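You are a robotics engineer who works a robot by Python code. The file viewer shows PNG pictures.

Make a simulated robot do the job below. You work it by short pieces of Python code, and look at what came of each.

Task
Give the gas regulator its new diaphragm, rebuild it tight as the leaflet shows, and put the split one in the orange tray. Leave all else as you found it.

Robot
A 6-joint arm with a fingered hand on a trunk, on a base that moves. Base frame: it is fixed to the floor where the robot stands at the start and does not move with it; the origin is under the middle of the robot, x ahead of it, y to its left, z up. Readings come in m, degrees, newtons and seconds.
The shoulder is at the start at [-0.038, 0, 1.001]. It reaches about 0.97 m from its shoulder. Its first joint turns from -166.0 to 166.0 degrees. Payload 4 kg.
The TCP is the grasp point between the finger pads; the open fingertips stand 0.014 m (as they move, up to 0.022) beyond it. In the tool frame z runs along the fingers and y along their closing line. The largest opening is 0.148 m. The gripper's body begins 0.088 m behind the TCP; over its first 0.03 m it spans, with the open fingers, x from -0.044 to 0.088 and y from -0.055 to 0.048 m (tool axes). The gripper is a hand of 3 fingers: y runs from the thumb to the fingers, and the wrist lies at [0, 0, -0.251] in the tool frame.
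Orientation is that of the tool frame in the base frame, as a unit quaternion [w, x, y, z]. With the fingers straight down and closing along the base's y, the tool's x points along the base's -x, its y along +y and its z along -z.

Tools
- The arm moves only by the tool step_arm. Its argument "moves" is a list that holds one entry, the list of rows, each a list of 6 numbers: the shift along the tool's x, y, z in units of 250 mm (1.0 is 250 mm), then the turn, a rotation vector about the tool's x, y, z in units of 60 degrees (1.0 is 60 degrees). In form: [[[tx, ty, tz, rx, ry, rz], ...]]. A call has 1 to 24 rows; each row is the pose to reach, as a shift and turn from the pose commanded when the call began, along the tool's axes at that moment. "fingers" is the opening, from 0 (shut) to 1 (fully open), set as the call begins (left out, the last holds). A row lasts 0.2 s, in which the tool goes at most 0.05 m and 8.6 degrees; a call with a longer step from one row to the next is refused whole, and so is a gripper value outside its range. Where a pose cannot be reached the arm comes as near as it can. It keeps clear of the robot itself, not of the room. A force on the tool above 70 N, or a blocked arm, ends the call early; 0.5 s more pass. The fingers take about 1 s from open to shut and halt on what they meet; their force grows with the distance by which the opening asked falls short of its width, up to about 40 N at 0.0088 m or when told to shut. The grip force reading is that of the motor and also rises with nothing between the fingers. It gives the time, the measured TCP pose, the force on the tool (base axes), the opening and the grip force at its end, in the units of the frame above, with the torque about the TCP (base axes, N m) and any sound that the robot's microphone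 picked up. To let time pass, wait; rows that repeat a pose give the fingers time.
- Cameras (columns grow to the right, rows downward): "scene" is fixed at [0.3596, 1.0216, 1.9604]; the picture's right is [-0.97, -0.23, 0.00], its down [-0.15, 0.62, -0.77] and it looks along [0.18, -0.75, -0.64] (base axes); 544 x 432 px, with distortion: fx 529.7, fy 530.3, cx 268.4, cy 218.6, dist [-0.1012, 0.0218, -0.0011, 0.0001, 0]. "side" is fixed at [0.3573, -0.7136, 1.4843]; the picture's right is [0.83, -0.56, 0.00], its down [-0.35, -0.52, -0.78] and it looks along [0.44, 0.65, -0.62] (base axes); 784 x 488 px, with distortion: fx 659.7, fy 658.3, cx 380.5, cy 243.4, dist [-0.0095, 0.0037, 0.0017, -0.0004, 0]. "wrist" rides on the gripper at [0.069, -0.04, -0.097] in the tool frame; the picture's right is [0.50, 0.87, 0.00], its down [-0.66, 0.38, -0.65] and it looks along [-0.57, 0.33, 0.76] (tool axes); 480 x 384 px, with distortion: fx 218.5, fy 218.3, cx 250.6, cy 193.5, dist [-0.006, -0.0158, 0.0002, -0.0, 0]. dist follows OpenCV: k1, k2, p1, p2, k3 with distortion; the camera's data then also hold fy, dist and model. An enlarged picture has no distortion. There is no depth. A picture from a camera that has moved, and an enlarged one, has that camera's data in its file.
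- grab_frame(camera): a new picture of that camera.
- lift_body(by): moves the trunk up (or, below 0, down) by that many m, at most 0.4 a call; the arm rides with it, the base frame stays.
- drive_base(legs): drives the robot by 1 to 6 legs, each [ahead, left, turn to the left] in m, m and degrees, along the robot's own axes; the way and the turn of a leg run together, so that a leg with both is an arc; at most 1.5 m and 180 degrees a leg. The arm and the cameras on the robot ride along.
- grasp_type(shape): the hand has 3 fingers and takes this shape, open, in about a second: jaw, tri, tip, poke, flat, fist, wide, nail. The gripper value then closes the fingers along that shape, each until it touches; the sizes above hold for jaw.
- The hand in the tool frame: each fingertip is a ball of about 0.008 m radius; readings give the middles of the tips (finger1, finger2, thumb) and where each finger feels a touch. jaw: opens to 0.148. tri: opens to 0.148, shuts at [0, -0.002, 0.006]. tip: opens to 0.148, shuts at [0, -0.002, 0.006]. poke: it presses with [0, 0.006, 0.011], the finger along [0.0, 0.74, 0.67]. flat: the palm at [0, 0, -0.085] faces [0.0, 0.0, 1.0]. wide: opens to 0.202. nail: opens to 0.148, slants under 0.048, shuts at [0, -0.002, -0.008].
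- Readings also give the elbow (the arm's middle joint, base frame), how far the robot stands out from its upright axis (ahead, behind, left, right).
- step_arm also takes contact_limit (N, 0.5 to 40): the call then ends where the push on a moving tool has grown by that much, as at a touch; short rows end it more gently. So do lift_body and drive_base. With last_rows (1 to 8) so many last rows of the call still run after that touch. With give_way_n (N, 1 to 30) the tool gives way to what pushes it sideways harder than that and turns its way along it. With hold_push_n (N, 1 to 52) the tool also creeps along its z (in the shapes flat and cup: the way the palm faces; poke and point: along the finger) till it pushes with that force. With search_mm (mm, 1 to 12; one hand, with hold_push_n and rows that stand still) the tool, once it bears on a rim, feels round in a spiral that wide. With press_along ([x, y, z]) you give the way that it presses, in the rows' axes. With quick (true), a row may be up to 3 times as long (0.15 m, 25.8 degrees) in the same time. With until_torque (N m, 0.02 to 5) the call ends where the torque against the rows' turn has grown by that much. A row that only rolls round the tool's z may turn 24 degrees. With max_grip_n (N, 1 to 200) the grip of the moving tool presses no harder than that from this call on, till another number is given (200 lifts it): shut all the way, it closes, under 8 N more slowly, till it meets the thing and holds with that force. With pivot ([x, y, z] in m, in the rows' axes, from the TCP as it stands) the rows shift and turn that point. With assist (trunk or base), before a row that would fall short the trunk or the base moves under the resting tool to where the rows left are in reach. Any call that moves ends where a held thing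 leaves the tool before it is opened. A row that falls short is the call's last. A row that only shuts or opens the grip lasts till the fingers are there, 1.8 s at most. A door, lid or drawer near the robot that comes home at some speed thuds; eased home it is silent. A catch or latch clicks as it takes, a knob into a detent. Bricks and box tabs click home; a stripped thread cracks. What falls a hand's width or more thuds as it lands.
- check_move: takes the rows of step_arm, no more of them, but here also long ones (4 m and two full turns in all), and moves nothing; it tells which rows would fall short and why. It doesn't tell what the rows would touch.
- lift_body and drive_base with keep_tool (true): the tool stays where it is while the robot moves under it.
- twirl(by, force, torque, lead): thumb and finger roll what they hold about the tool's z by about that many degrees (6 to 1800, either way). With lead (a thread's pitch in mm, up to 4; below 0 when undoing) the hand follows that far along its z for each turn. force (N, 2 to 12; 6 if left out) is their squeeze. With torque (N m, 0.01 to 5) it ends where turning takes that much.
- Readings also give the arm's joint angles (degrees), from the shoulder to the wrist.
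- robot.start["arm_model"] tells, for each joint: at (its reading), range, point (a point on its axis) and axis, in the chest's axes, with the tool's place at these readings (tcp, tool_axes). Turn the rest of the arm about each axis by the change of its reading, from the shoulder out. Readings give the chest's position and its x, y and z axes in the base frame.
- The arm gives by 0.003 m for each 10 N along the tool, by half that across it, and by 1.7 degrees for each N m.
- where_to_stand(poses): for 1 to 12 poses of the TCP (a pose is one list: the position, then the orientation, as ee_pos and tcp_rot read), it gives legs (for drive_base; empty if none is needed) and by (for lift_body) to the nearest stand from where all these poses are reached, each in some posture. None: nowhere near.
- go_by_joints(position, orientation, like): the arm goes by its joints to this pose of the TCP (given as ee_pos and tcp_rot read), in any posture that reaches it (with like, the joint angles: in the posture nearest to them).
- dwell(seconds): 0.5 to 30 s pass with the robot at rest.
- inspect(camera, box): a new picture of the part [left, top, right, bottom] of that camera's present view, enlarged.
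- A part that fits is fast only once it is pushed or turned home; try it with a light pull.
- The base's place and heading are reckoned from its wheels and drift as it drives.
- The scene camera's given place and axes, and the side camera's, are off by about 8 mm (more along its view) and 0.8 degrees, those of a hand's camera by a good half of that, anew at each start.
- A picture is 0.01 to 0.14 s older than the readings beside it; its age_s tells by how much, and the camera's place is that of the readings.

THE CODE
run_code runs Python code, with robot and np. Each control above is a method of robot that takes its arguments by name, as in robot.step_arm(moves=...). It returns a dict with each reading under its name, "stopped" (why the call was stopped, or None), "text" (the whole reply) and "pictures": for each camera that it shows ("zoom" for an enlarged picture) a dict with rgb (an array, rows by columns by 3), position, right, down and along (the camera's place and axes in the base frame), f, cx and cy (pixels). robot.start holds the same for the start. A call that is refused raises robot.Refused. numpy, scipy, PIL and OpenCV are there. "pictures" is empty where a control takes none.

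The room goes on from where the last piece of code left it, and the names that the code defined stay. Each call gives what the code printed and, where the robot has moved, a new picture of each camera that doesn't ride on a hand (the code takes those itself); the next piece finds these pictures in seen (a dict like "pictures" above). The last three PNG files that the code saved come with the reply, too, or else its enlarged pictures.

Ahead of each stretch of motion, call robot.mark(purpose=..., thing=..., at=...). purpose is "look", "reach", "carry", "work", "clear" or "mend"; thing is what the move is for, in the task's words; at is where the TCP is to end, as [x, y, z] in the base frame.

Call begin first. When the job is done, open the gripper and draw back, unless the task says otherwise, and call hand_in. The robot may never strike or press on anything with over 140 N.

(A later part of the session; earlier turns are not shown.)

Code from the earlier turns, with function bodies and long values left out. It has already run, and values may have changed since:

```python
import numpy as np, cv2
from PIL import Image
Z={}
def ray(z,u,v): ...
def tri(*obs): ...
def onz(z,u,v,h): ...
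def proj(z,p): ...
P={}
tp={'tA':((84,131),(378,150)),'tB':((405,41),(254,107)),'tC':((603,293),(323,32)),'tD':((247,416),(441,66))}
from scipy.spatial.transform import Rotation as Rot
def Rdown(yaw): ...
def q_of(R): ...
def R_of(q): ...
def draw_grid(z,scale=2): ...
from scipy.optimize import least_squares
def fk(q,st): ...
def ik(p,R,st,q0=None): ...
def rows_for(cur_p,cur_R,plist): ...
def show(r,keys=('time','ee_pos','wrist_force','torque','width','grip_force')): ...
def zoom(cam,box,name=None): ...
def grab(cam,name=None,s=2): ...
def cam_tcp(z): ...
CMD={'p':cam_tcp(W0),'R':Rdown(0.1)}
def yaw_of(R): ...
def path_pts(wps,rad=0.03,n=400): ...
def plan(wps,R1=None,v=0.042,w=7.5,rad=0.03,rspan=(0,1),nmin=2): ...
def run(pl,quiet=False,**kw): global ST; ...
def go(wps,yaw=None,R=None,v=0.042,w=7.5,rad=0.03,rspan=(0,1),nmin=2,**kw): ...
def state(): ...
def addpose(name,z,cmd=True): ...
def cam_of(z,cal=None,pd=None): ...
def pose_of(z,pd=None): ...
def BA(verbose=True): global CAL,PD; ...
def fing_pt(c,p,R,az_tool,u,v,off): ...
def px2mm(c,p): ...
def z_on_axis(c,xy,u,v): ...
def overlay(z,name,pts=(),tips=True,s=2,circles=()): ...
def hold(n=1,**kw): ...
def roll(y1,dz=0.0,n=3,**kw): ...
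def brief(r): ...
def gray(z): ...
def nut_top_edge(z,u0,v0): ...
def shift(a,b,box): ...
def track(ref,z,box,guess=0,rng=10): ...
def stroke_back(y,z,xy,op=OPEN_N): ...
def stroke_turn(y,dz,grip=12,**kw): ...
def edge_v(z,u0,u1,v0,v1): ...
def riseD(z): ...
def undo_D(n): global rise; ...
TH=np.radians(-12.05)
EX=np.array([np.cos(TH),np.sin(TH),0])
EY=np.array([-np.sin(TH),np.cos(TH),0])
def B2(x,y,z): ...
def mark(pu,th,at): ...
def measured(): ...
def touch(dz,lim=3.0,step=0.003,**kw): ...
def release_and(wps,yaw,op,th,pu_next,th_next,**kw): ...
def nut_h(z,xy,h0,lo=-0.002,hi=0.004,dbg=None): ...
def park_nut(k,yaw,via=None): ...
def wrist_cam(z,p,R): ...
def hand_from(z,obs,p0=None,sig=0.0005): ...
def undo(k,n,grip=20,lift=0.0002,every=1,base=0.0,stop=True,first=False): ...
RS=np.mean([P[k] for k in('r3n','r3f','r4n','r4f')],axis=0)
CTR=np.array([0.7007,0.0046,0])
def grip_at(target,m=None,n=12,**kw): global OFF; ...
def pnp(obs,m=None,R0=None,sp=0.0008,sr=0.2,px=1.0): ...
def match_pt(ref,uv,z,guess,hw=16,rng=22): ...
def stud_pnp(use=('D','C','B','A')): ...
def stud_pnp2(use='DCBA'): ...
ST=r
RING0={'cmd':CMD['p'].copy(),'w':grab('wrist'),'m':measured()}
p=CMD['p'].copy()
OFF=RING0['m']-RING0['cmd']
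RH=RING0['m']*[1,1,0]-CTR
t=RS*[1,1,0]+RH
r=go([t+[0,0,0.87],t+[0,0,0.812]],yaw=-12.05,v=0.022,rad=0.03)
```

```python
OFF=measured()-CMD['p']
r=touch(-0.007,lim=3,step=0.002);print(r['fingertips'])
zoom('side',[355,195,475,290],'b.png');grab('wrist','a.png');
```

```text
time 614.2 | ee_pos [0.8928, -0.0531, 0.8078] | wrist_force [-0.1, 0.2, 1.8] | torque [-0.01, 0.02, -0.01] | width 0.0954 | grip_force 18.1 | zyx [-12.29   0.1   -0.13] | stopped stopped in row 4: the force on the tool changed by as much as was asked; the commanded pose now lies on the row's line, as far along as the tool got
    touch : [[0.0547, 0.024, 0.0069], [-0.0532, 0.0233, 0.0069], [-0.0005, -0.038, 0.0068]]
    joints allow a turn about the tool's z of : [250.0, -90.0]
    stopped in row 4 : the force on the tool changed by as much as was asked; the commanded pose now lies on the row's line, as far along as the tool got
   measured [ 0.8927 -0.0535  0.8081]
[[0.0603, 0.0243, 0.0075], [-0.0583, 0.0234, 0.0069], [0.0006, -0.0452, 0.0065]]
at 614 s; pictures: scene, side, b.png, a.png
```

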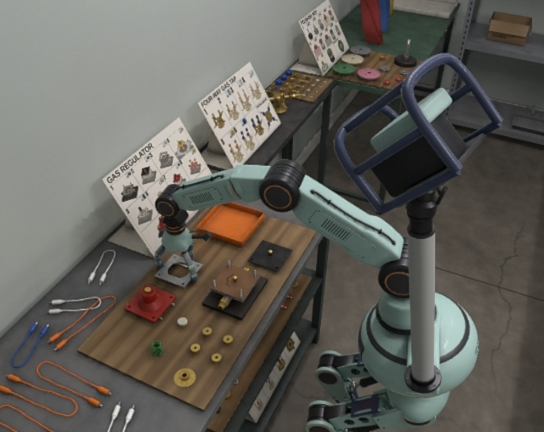

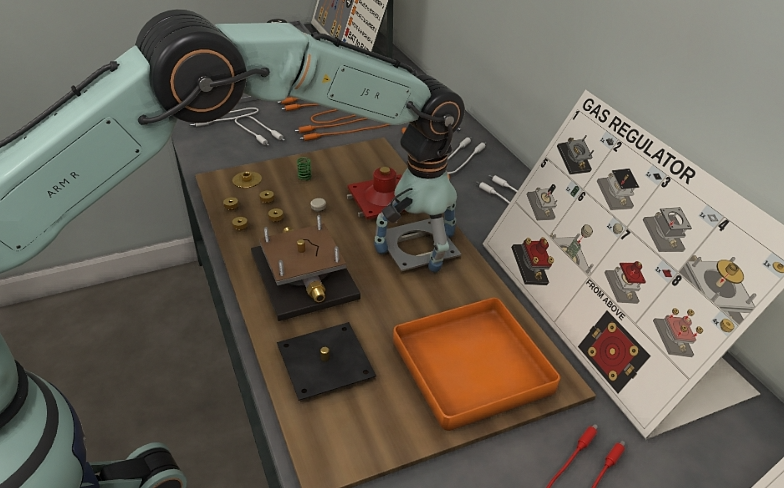

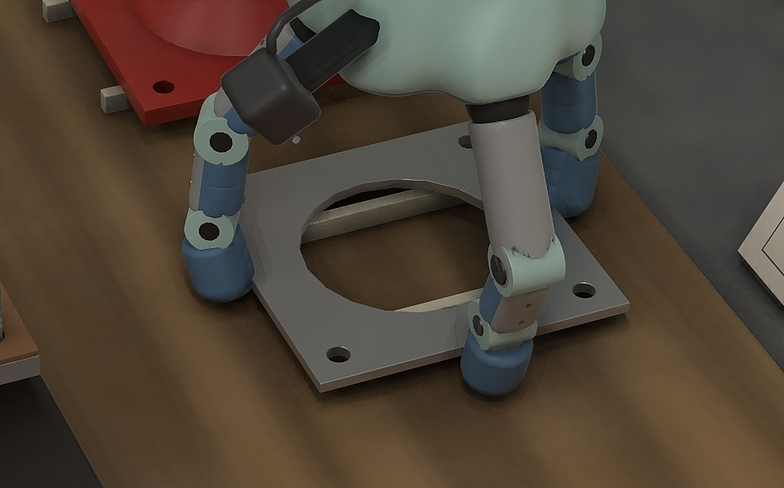

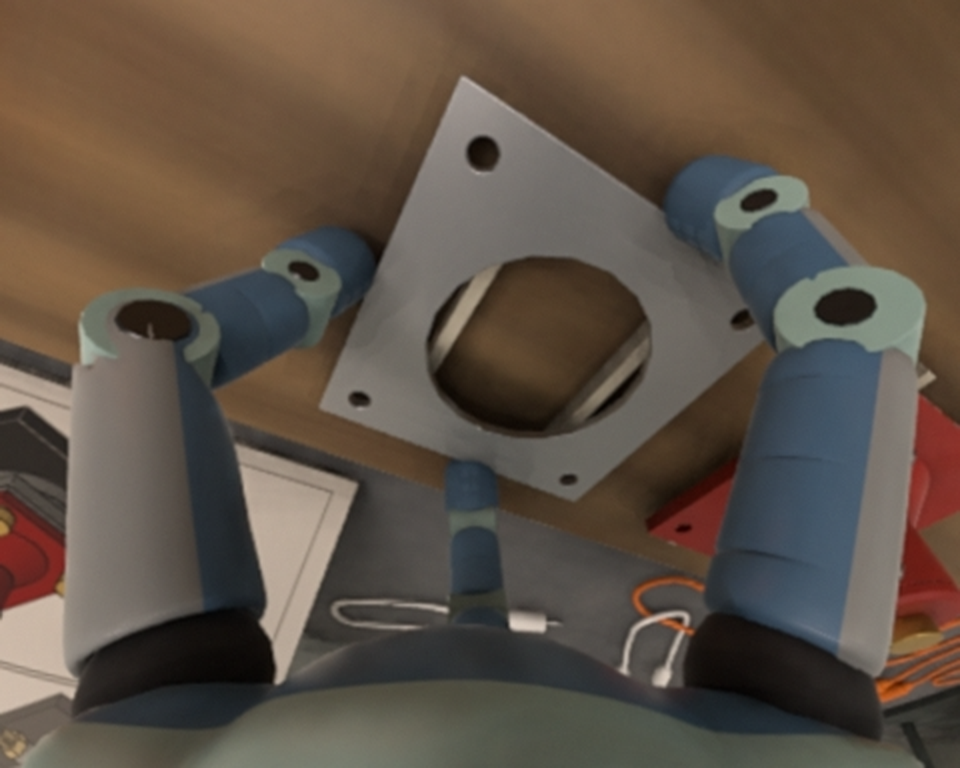

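```python
p=CMD['p'].copy();mark('clear','clamp ring',p+[0,0,0.05])
run([(p+[0,0,d],CMD['R']) for d in (0.0,0.0003,0.0006,0.001,0.004,0.015,0.035,0.06)],fingers=0.96,quiet=True)
OFF=np.array([0.0,0.0005,-0.001]);c=CTR-OFF
mark('reach','split diaphragm',c+[0,0,0.862])
r=go([np.r_[p[:2],0.915],c+[0,0,0.925],c+[0,0,0.8635]],yaw=-42.05,rad=0.03,v=0.03,fingers=0.19,rspan=(0,0.75))
state();grab('wrist','a.png');zoom('side',[355,195,475,290],'b.png');Z['s17']=zoom('side',[240,205,371,300],'c.png');
```

```text
time 620.2 | ee_pos [0.7022, 0.0057, 0.861] | wrist_force [-0.5, -0.4, 0.3] | torque [0.01, -0.02, -0.04] | width 0.0272 | grip_force 0.1 | zyx [-41.94   0.11  -0.04] | stopped None
    joints allow a turn about the tool's z of : [220.0, -120.0]
cmd [0.7007 0.0041 0.8645] cam [0.7019 0.0056 0.862 ] ee [0.7022 0.0057 0.861 ] fk [0.7014 0.0061 0.8614] yaw cmd -42.05
at 620 s; pictures: scene, side, a.png, b.png, c.png
```

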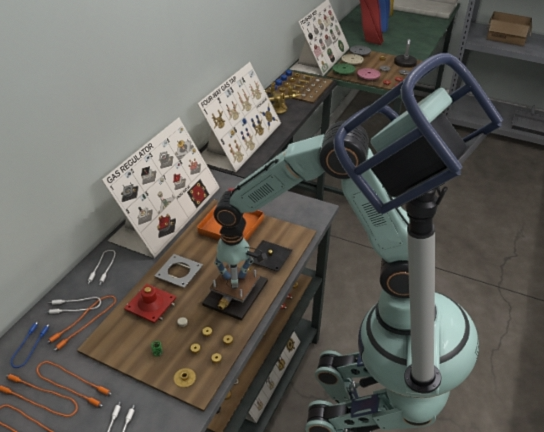

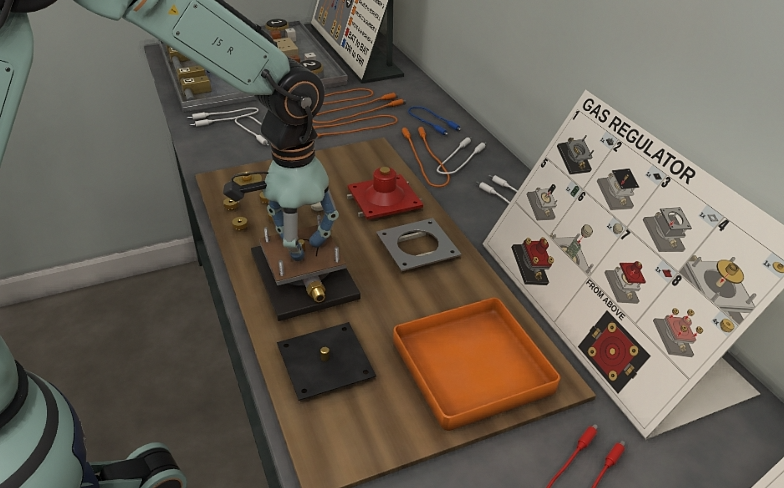

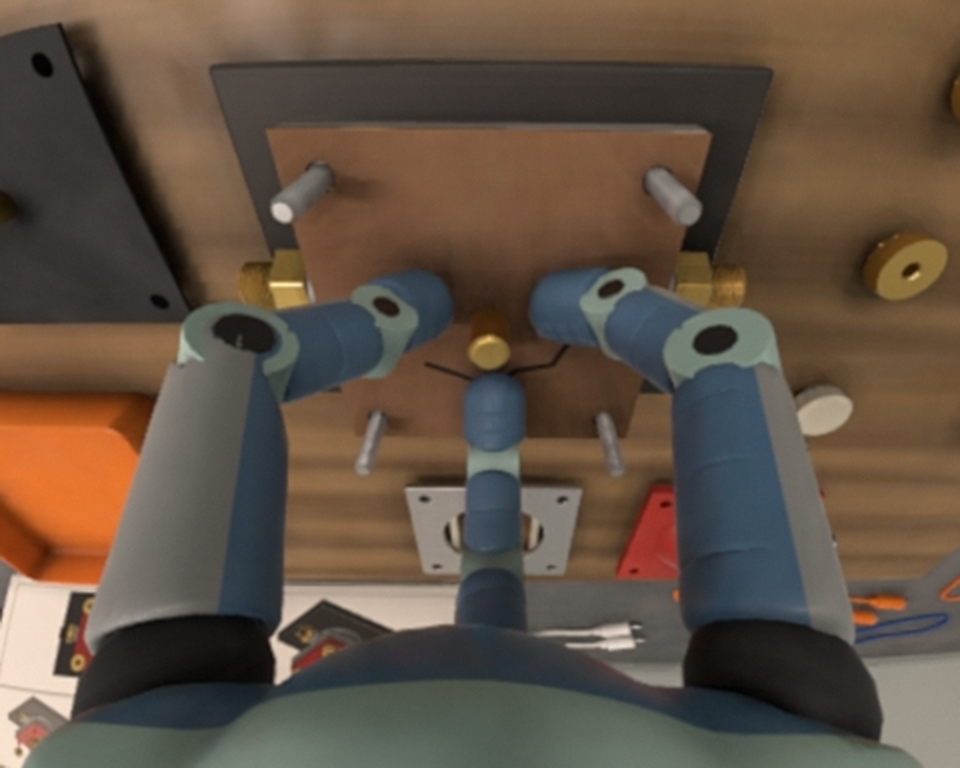

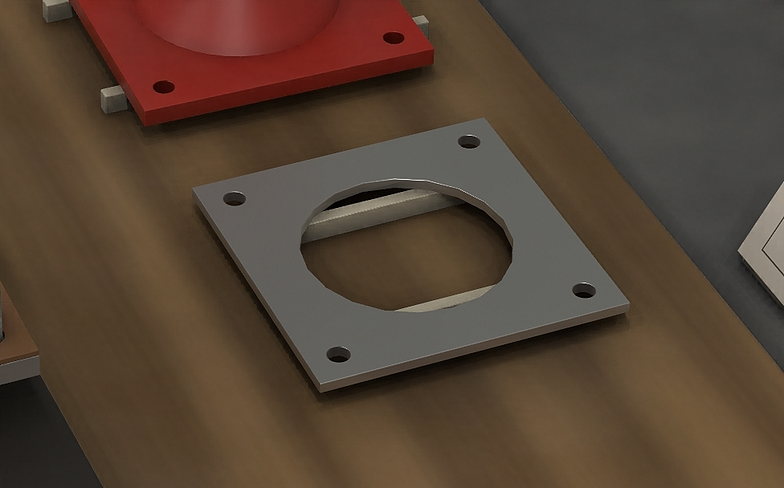

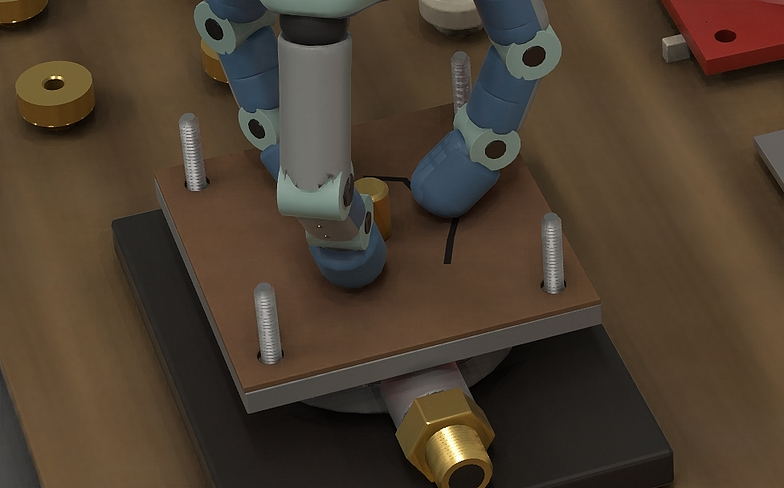

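```python
WB3={'w5a':[120,60,200,125],'w5b':[300,60,380,125],'w5c':[165,160,325,250]}
for k,b in WB3.items(): Z[k]=zoom('wrist',b)
M5=measured();R5=CMD['R']
Image.fromarray(np.hstack([Z[k]['rgb'] for k in WB3])).save('a.png')
r=grip_at([0.7009,0.0047,0.8618],M5,n=14);r=hold(2)
tray=np.mean([tri((cam_of(Z['s4']),*a),(cam_of(Z['c2']),*b))[0] for a,b in tp.values()],axis=0);print(tray)
mark('carry','split diaphragm',tray*[1,1,0]+[0,0,0.813])
p=CMD['p'].copy()
r=run([(p+[0,0,d],CMD['R']) for d in (0.002,0.006,0.012,0.02,0.028,0.034)],contact_limit=6)
zoom('side',[240,195,371,300],'b.png');grab('wrist','c.png');
```

```text
time 621.1 | ee_pos [0.6998, 0.0044, 0.8625] | wrist_force [-0.9, 0.6, 2.3] | torque [-0.01, -0.03, 0.0] | width 0.007 | grip_force 2.4 | zyx [-41.94  -0.04  -0.11] | stopped None
    touch : [[0.0048, 0.0032, 0.0073], [-0.006, 0.0038, 0.0061], [-0.0006, -0.0057, 0.0059]]
    joints allow a turn about the tool's z of : [220.0, -120.0]
time 621.6 | ee_pos [0.6998, 0.0043, 0.8624] | wrist_force [0.5, -0.2, -0.9] | torque [0.02, 0.02, -0.02] | width 0.0076 | grip_force 10.2 | zyx [-41.94  -0.04  -0.11] | stopped None
    mean force : [-0.28, 0.34, 0.27]
    touch : [[0.0051, 0.0031, 0.0055], [-0.0046, 0.0046, 0.0063], [0.0006, -0.0049, 0.0066]]
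    joints allow a turn about the tool's z of : [220.0, -120.0]
[ 0.8008 -0.2879  0.8213]
time 623.3 | ee_pos [0.6999, 0.0035, 0.8788] | wrist_force [-1.7, 1.7, -0.7] | torque [0.01, -0.02, -0.03] | width 0.0076 | grip_force 13.7 | zyx [-41.94   0.11  -0.04] | stopped stopped in row 5: the force on the tool changed by as much as was asked; the commanded pose now lies on the row's line, as far along as the tool got
    touch : [[0.0051, 0.0024, 0.0058], [-0.0047, 0.0041, 0.0056], [-0.0004, -0.0054, 0.0049]]
    joints allow a turn about the tool's z of : [220.0, -120.0]
    stopped in row 5 : the force on the tool changed by as much as was asked; the commanded pose now lies on the row's line, as far along as the tool got
at 623 s; pictures: scene, side, a.png, b.png, c.png
```

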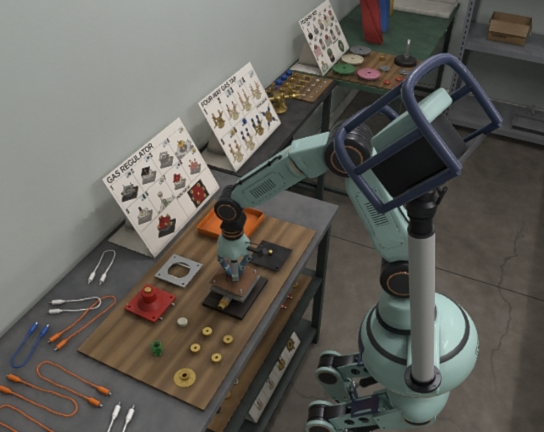

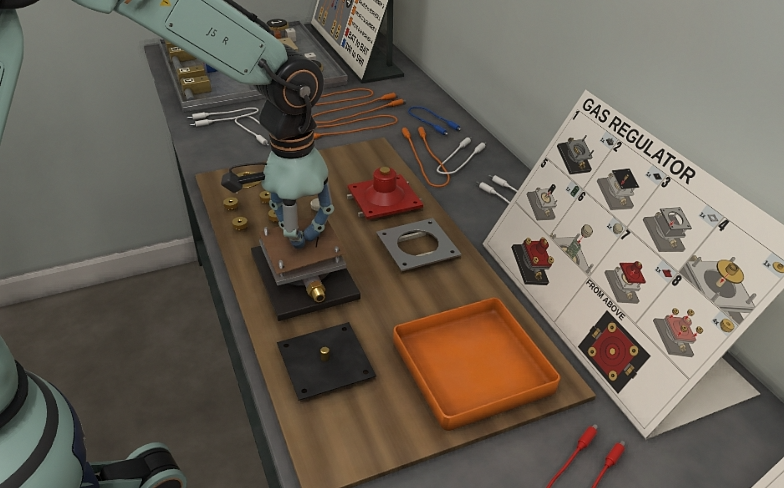

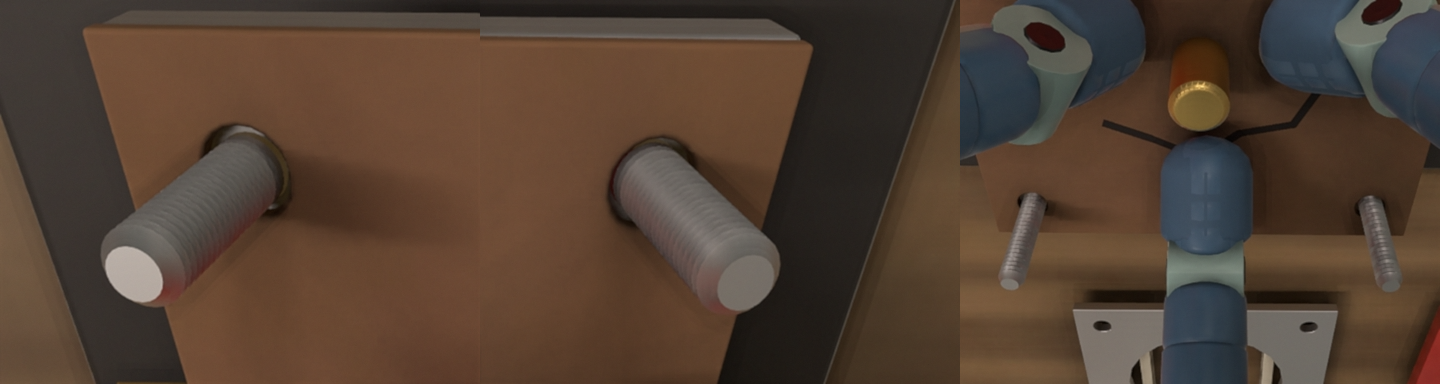

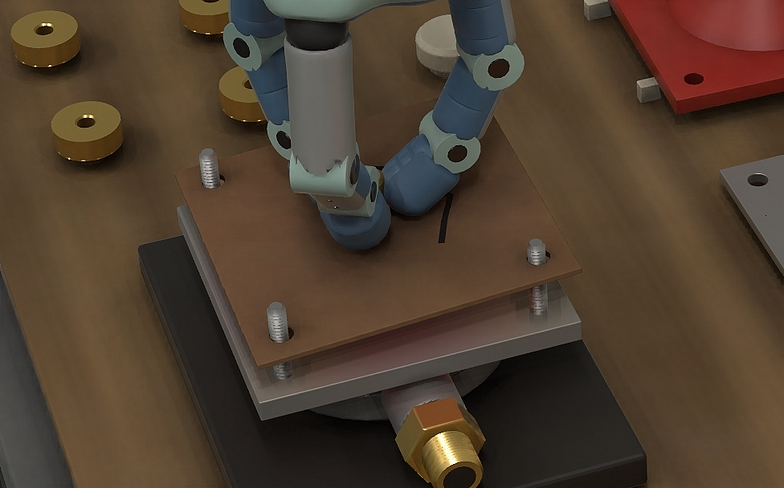

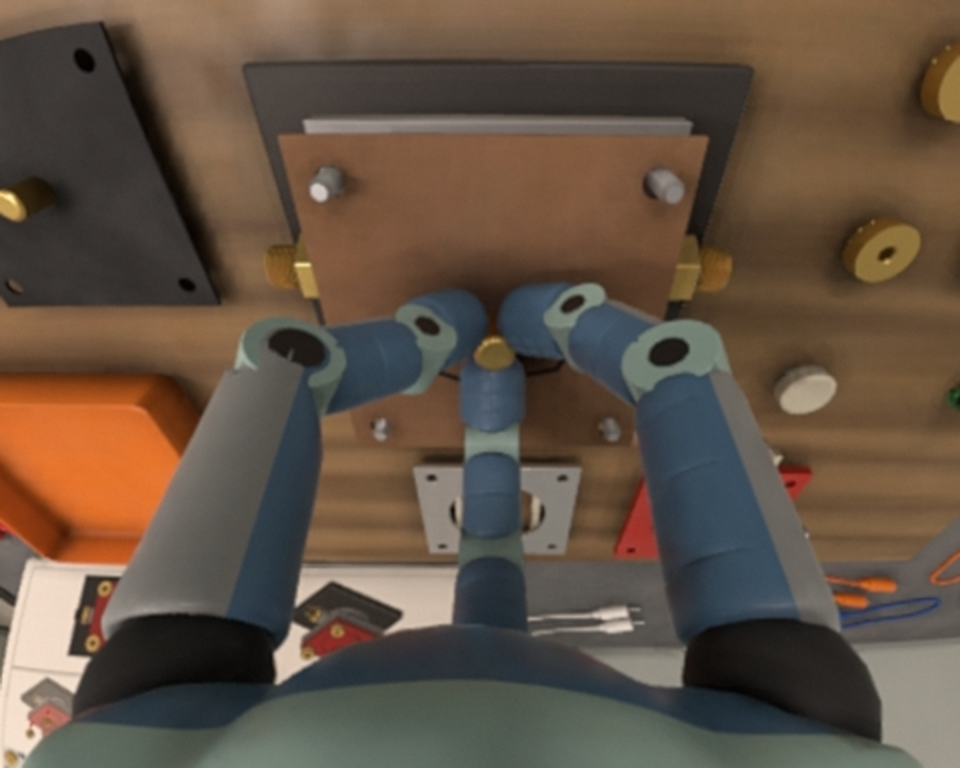

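```python
m=measured();print(m);CMD['p']=np.r_[CMD['p'][:2],m[2]-OFF[2]]
p=CMD['p']+[-0.0007,0.0007,0]
r=run([(p+[0,0,d],CMD['R']) for d in (0.0005,0.003,0.007,0.012,0.018,0.024)],contact_limit=8)
zoom('side',[240,185,371,300],'b.png');grab('wrist','c.png');
```

```text
[0.7002 0.0037 0.8783]
time 625.0 | ee_pos [0.7008, 0.0049, 0.9013] | wrist_force [0.4, 0.0, -0.5] | torque [-0.02, -0.01, 0.02] | width 0.0075 | grip_force 10.2 | zyx [-41.94  -0.04  -0.11] | stopped None
    touch : [[0.0055, 0.0031, 0.0059], [-0.0051, 0.0037, 0.0046], [-0.0004, -0.0055, 0.0051]]
    joints allow a turn about the tool's z of : [220.0, -120.0]
at 625 s; pictures: scene, side, b.png, c.png
```

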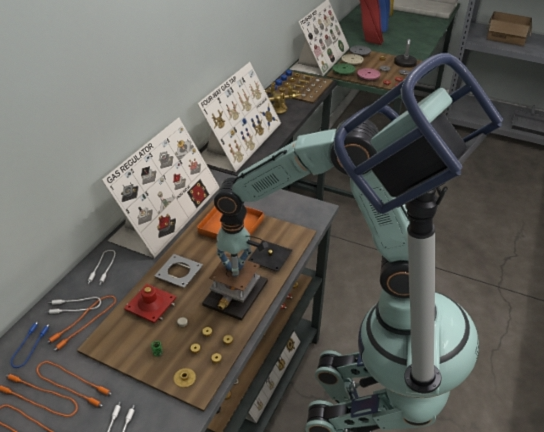

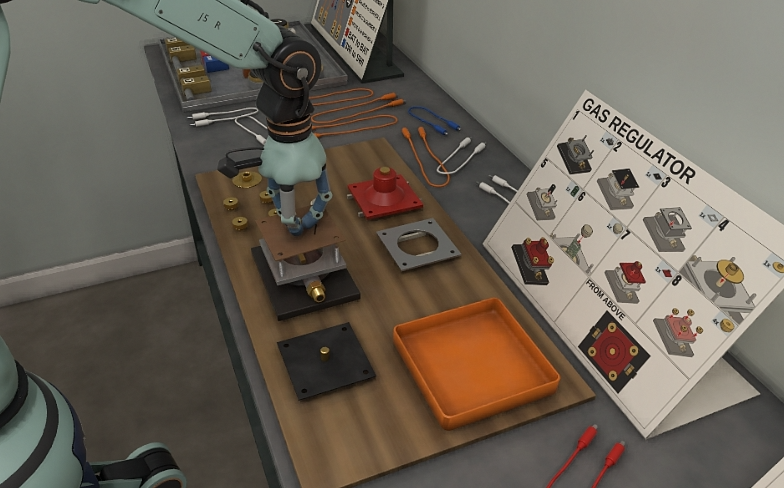

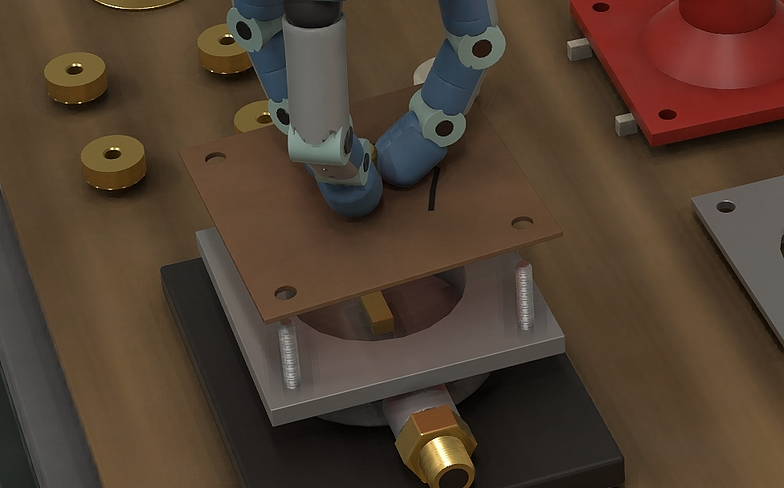

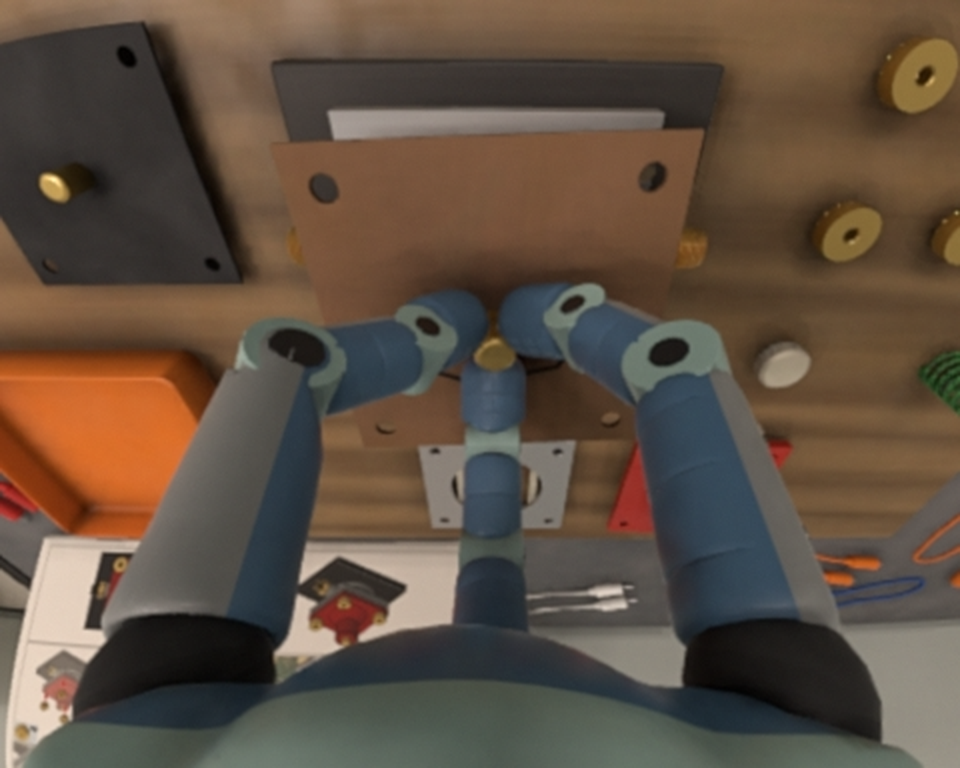

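```python
p=CMD['p'].copy();t=tray*[1,1,0]-OFF
r=go([np.r_[p[:2],0.925],t+[0,0,0.905],t+[0,0,0.822]],v=0.03,rad=0.02)
if not r['stopped']: r=touch(-0.014,lim=2.5)
zoom('side',[385,275,600,440],'a.png');Z['s18']=zoom('side',[245,205,365,295],'b.png');Z['c18']=zoom('scene',[205,255,265,305],'c.png');
```

```text
time 628.6 | ee_pos [0.7991, -0.287, 0.8209] | wrist_force [0.3, 0.0, -0.3] | torque [-0.01, -0.03, -0.03] | width 0.0076 | grip_force 9.8 | zyx [-41.94  -0.04  -0.11] | stopped None
    touch : [[0.0045, 0.0034, 0.006], [-0.005, 0.0033, 0.0061], [-0.0001, -0.0053, 0.0055]]
    joints allow a turn about the tool's z of : [250.0, -90.0]
time 630.1 | ee_pos [0.799, -0.2883, 0.8122] | wrist_force [0.4, 0.6, -0.8] | torque [-0.01, 0.01, 0.01] | width 0.0081 | grip_force 11.8 | zyx [-41.94   0.     0.  ] | stopped stopped in row 5: the force on the tool changed by as much as was asked; the commanded pose now lies on the row's line, as far along as the tool got
    touch : [[0.0044, 0.0029, 0.0052], [-0.004, 0.0039, 0.0054], [-0.0003, -0.0046, 0.0048]]
    joints allow a turn about the tool's z of : [250.0, -90.0]
    stopped in row 5 : the force on the tool changed by as much as was asked; the commanded pose now lies on the row's line, as far along as the tool got
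   measured [ 0.7999 -0.289   0.8133]
at 630 s; pictures: scene, side, a.png, b.png, c.png
```

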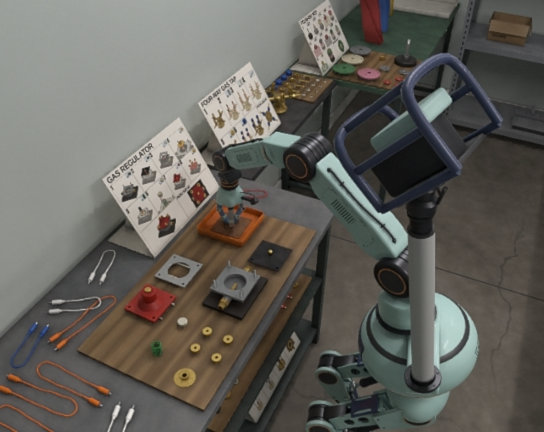

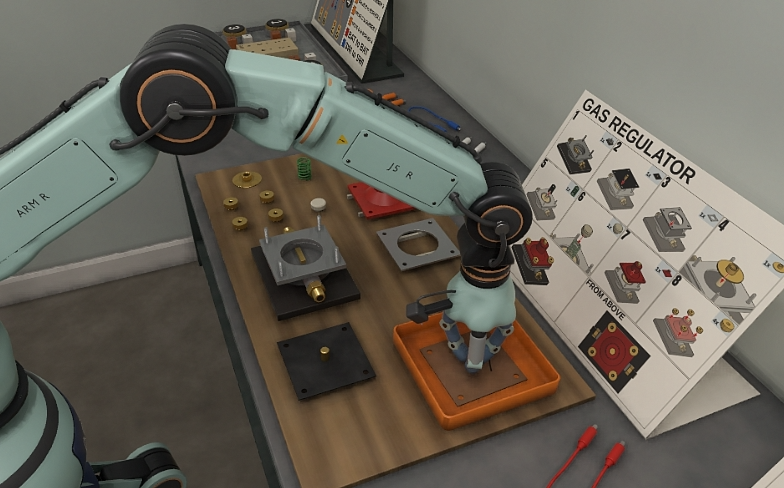

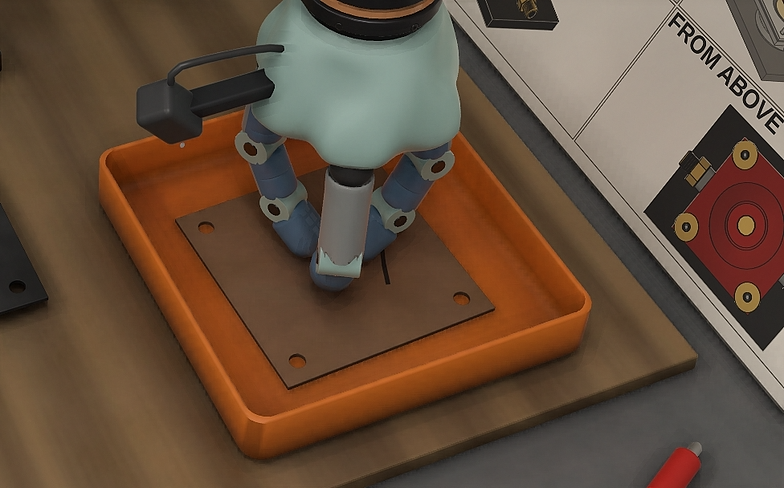

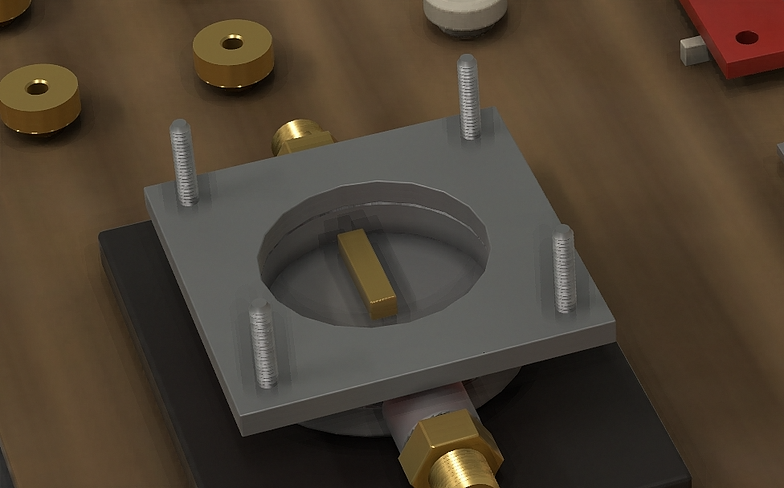

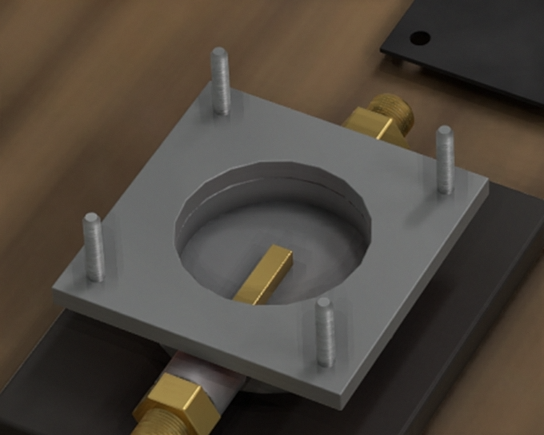

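```python
DP=np.mean([P[k] for k in('dA','dB','dC','dD')],axis=0);print(DP)
OFF=np.array([-0.0003,-0.0003,-0.0015]);p=CMD['p'].copy();c=DP*[1,1,0]-OFF
r=release_and([np.r_[p[:2],0.875],c+[0,0,0.875],c+[0,0,0.8195]],-42.05,0.19,'split diaphragm','reach','new diaphragm',rad=0.025,v=0.03)
state();grab('wrist','a.png')
zz={k:zoom('wrist',b) for k,b in WB3.items()};Image.fromarray(np.hstack([zz[k]['rgb'] for k in WB3])).save('b.png')
m=measured()
for k,n in (('w5a','dD'),('w5b','dA'),('w5c','dC'),('w5c','dB'),('w5c','dpin')): print(n,proj(wrist_cam(zz[k],m,CMD['R']),P[n]))
```

```text
[ 0.6376 -0.1708  0.8017]
time 635.0 | ee_pos [0.6395, -0.1672, 0.8164] | wrist_force [0.5, 0.1, -0.3] | torque [-0.01, 0.01, 0.0] | width 0.0287 | grip_force 0.1 | zyx [-41.94  -0.04  -0.11] | stopped None
    joints allow a turn about the tool's z of : [250.0, -90.0]
cmd [ 0.6379 -0.1705  0.821 ] cam [ 0.6386 -0.169   0.8177] ee [ 0.6395 -0.1672  0.8164] fk [ 0.639  -0.1676  0.8182] yaw cmd -42.05
dD [221.8416 175.6464]
dA [144.013  180.3775]
dC [ 66.0669 202.8713]
dB [401.6864 204.4142]
dpin [227.64   109.6749]
at 635 s; pictures: scene, side, a.png, b.png
```

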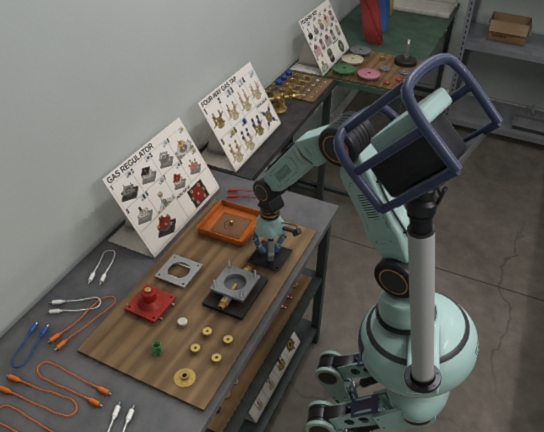

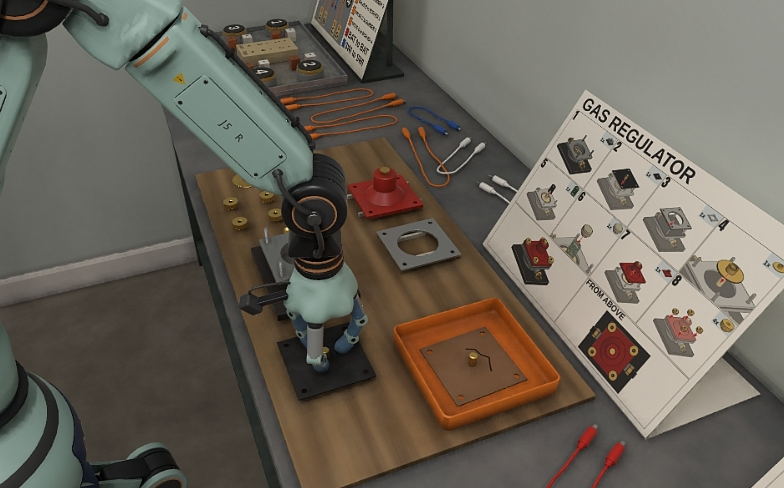

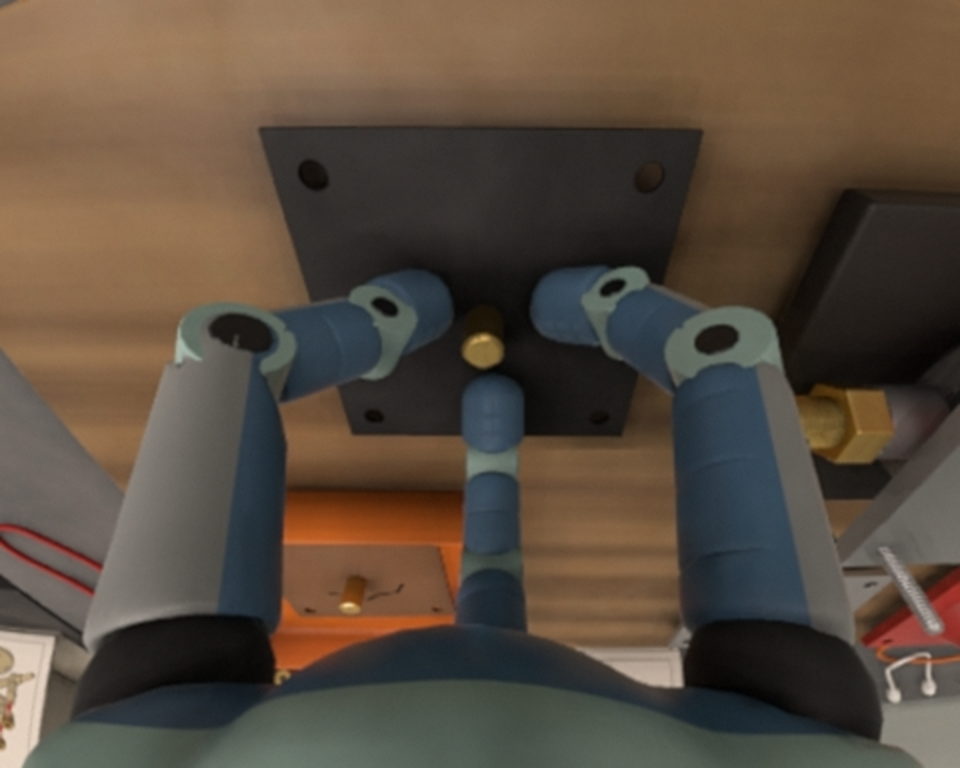

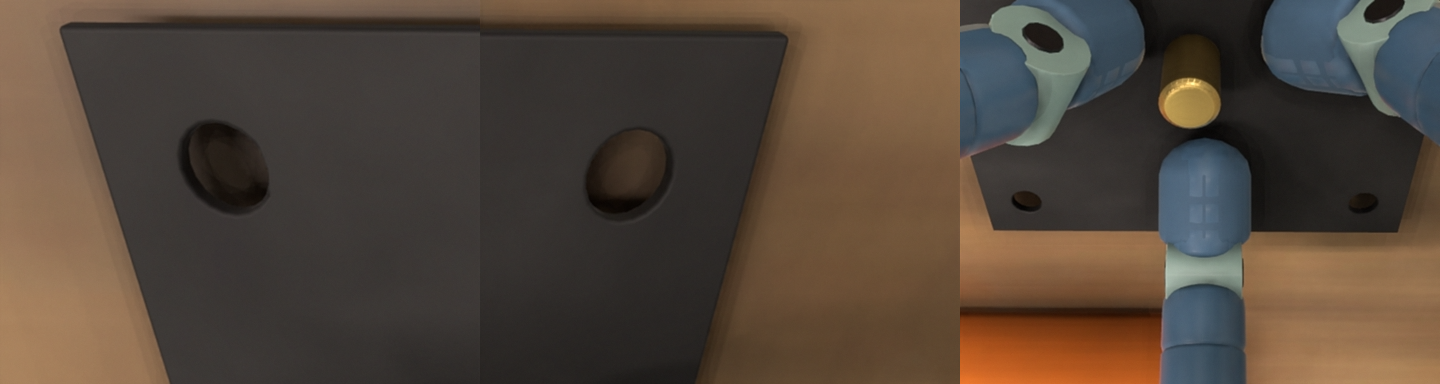

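```python
h,Rh=pnp([(zz['w5a'],P['dD'],(224.5,167.5)),(zz['w5b'],P['dA'],(149,175)),(zz['w5c'],P['dC'],(66,201.5)),(zz['w5c'],P['dB'],(403,202.5))],m,px=1.5)
OFF=h-CMD['p'];t=DP*[1,1,0]+[0,0,0.8168]-OFF
r=run([(t,CMD['R'])]*2,fingers=0.0,max_grip_n=22);r=hold(2);print(measured())
mark('carry','new diaphragm',CTR+[0,0,0.861])
p=CMD['p'].copy();c=CTR-np.array([0,0.0003,-0.002])
r=go([np.r_[p[:2],0.915],c+[0,0,0.915],c+[0,0,0.8945]],v=0.025,rad=0.02)
state();grab('wrist','a.png');Z['s19']=zoom('side',[245,195,365,290],'b.png');Z['c19']=zoom('scene',[202,248,268,302],'c.png');
```

```text
pnp [ 0.6395 -0.1685  0.8175] ZYX [-41.94   0.01  -0.01] res [-0.1  0.3  0.  -0.2  0.3 -0.4 -0.2  0.3]
time 635.8 | ee_pos [0.6366, -0.1705, 0.8159] | wrist_force [0.3, 0.0, 0.7] | torque [0.0, -0.01, -0.02] | width 0.0112 | grip_force 0.0 | zyx [-41.94   0.     0.  ] | stopped None
    touch : [[0.0041, 0.0028, 0.0053], [-0.0058, 0.0029, 0.0057], None]
    joints allow a turn about the tool's z of : [250.0, -90.0]
time 636.8 | ee_pos [0.6366, -0.1706, 0.8157] | wrist_force [-1.4, -1.2, -0.5] | torque [0.01, 0.04, 0.02] | width 0.009 | grip_force 17.4 | zyx [-41.94  -0.04  -0.11] | stopped None
    mean force : [-0.07, -0.11, 0.2]
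    touch : [[0.0048, 0.0025, 0.005], [-0.0061, 0.0034, 0.0045], [0.0, -0.0056, 0.0047]]
    joints allow a turn about the tool's z of : [250.0, -90.0]
[ 0.6368 -0.1706  0.8172]
time 640.3 | ee_pos [0.7023, 0.0048, 0.8945] | wrist_force [-0.1, -0.3, -0.1] | torque [-0.01, 0.02, 0.01] | width 0.0096 | grip_force 21.7 | zyx [-41.94  -0.04  -0.11] | stopped None
    touch : [[0.0046, 0.0027, 0.0045], [-0.0053, 0.0026, 0.0049], [-0.0004, -0.006, 0.0049]]
    joints allow a turn about the tool's z of : [220.0, -120.0]
cmd [0.7007 0.0043 0.8965] cam [0.7018 0.0026 0.895 ] ee [0.7023 0.0048 0.8945] fk [0.7017 0.0051 0.8955] yaw cmd -42.05
at 640 s; pictures: scene, side, a.png, b.png, c.png
```

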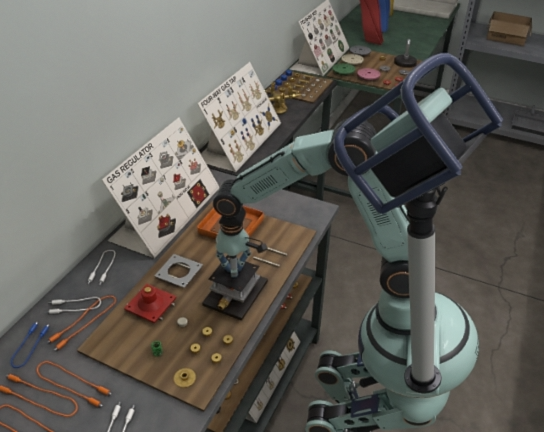

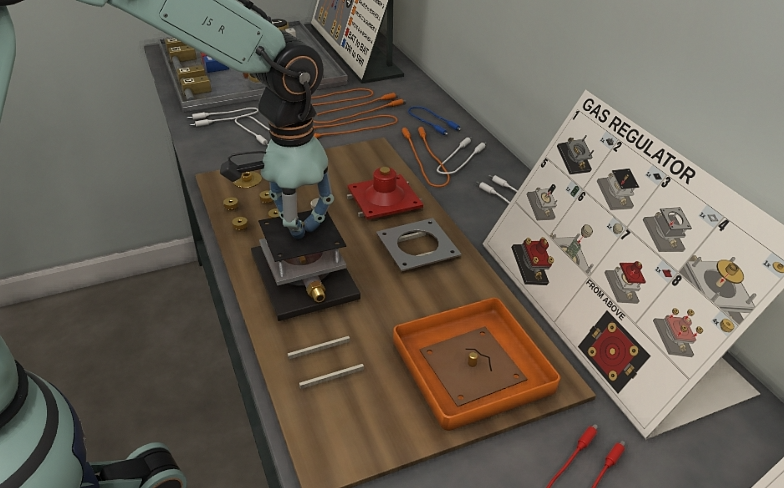

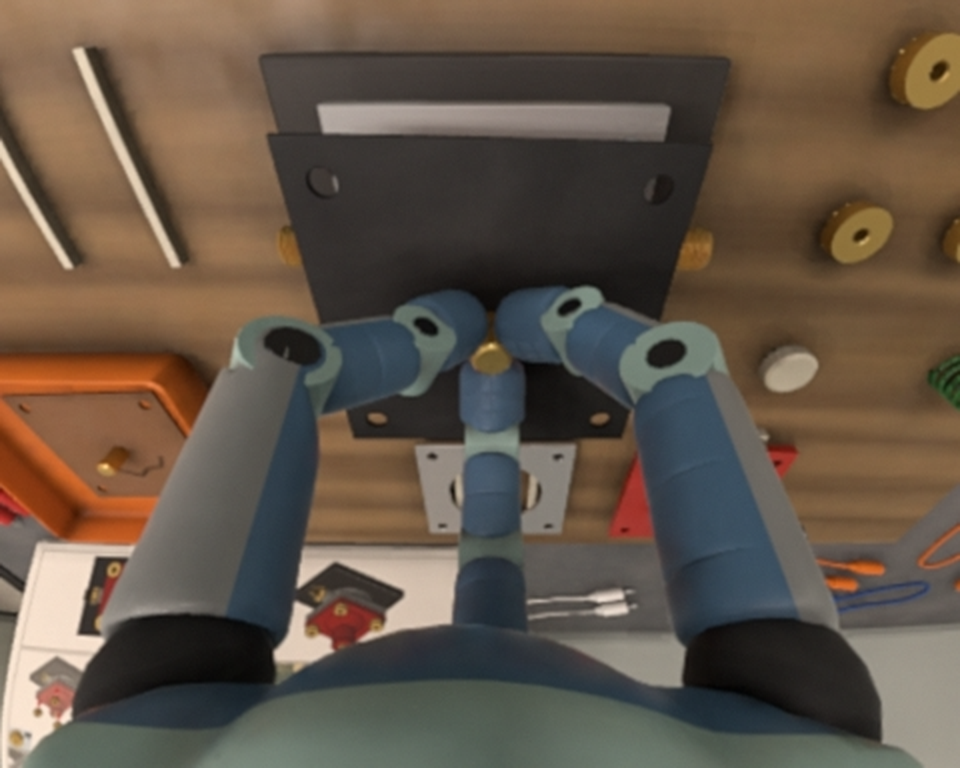

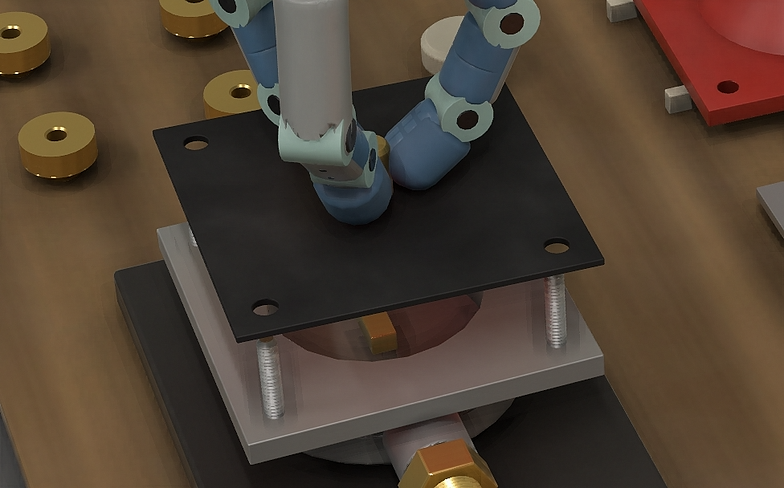

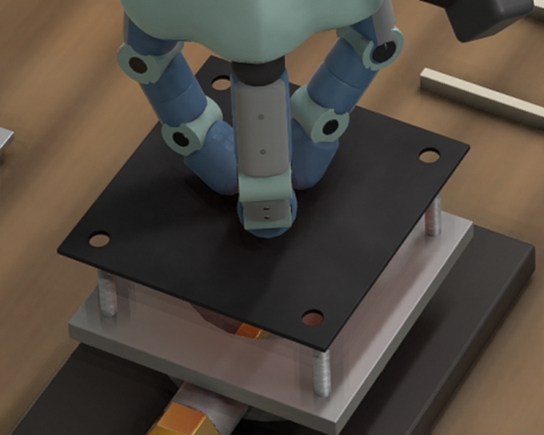

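```python
LOC={'A':(-0.043,0.043),'B':(0.043,0.043),'C':(0.043,-0.043),'D':(-0.043,-0.043)}
for k in 'ABCD': LOC['c'+k]=tuple(np.array(LOC[k])/0.043*0.054)
RB=Rot.from_euler('z',TH)
def fit_plate(obs,z0=0.879):
    def f(x):
        R=Rot.from_rotvec(x[3:])*RB
        return np.concatenate([(proj(c,x[:3]+R.apply([*LOC[n],0]))-uv)*w for c,n,uv,w in obs])
    s=least_squares(f,np.r_[CTR[:2],z0,0,0,0],x_scale=0.001);R=Rot.from_rotvec(s.x[3:])
    print('centre',s.x[:3],'err mm',((s.x[:2]-SC[:2])*1000).round(2),'rotvec deg',np.degrees(s.x[3:]).round(2),'res',np.abs(s.fun).max().round(1))
    for n in 'ABCD': print('  ',n,((s.x[:3]+(R*RB).apply([*LOC[n],0])-P[n])*1000).round(1))
    return s.x[:3],R
SC=np.mean([P[k] for k in 'ABCD'],axis=0)
cs=cam_of(Z['s18']);cc=cam_of(Z['c18'])
print('studs now');fit_plate([(cs,'A',(179,122.5),1),(cs,'B',(467.5,57.5),1),(cs,'C',(563,228.5),1),(cs,'D',(260,302),1),(cc,'A',(324,302.5),1),(cc,'B',(92,217),1),(cc,'C',(219,51.5),1),(cc,'D',(444.5,130),1)],0.871)
cs=cam_of(Z['s19']);cc=cam_of(Z['c19'])
c0,Rp=fit_plate([(cs,'A',(196,143),1),(cs,'D',(265,307),1),(cs,'C',(557,245),1),(cc,'A',(313,318),1),(cc,'B',(99,239),1),(cc,'C',(221,83),1),(cc,'D',(429,155),1)])
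```

```text
studs now
centre [0.7007 0.0048 0.8712] err mm [-0.21  0.01] rotvec deg [-0.05  0.01 -0.08] res 1.0
   A [-0.1  0.   0. ]
   B [-0.1  0.2 -0.2]
   C [-0.3 -0.3 -0. ]
   D [-0.2  0.1 -0. ]
centre [0.7022 0.0039 0.8801] err mm [ 1.27 -0.87] rotvec deg [-1.35  1.31 -1.19] res 0.4
   A [ 2.4 -0.2  8.4]
   B [ 1.9 -1.7  6.8]
   C [ 0.2 -1.8  9.3]
   D [ 0.6  0.3 10.8]
at 640 s; pictures: none, as the robot has not moved
```

```python
SC=np.array([0.7007,0.0048,0.8712]);RST=Rot.from_euler('z',-0.05,degrees=True)
def align(c0,Rp,ztop,m=None,gain=1.0,**kw):
    m=measured() if m is None else m
    Q=Rot.from_rotvec((RST*Rp.inv()).as_rotvec()*gain);tgt=np.r_[c0[:2]+(SC[:2]-c0[:2])*gain,ztop]
    d=tgt+Q.apply(m-c0)-m;p=CMD['p'].copy();R=CMD['R'];print('delta',(d*1000).round(2),np.degrees(Q.as_rotvec()).round(2))
    return run([(p+d*f,Rot.from_rotvec(Q.as_rotvec()*f)*R) for f in (0.5,1,1)],**kw)
r=align(c0,Rp,0.8757)
Z['s20']=zoom('side',[245,195,365,290],'b.png');Z['c20']=zoom('scene',[202,248,268,302],'c.png');grab('wrist','a.png');
```

```text
delta [-1.82  0.49 -4.41] [ 1.35 -1.31  1.14]
time 641.4 | ee_pos [0.7006, 0.0064, 0.889] | wrist_force [1.3, -0.4, -0.2] | torque [0.02, 0.01, 0.01] | width 0.0095 | grip_force 22.4 | zyx [-40.75  -0.01   1.96] | stopped None
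    touch : [[0.004, 0.0024, 0.005], [-0.0073, 0.0024, 0.006], [0.0005, -0.0065, 0.0055]]
    joints allow a turn about the tool's z of : [220.0, -120.0]
at 641 s; pictures: scene, side, b.png, c.png, a.png
```

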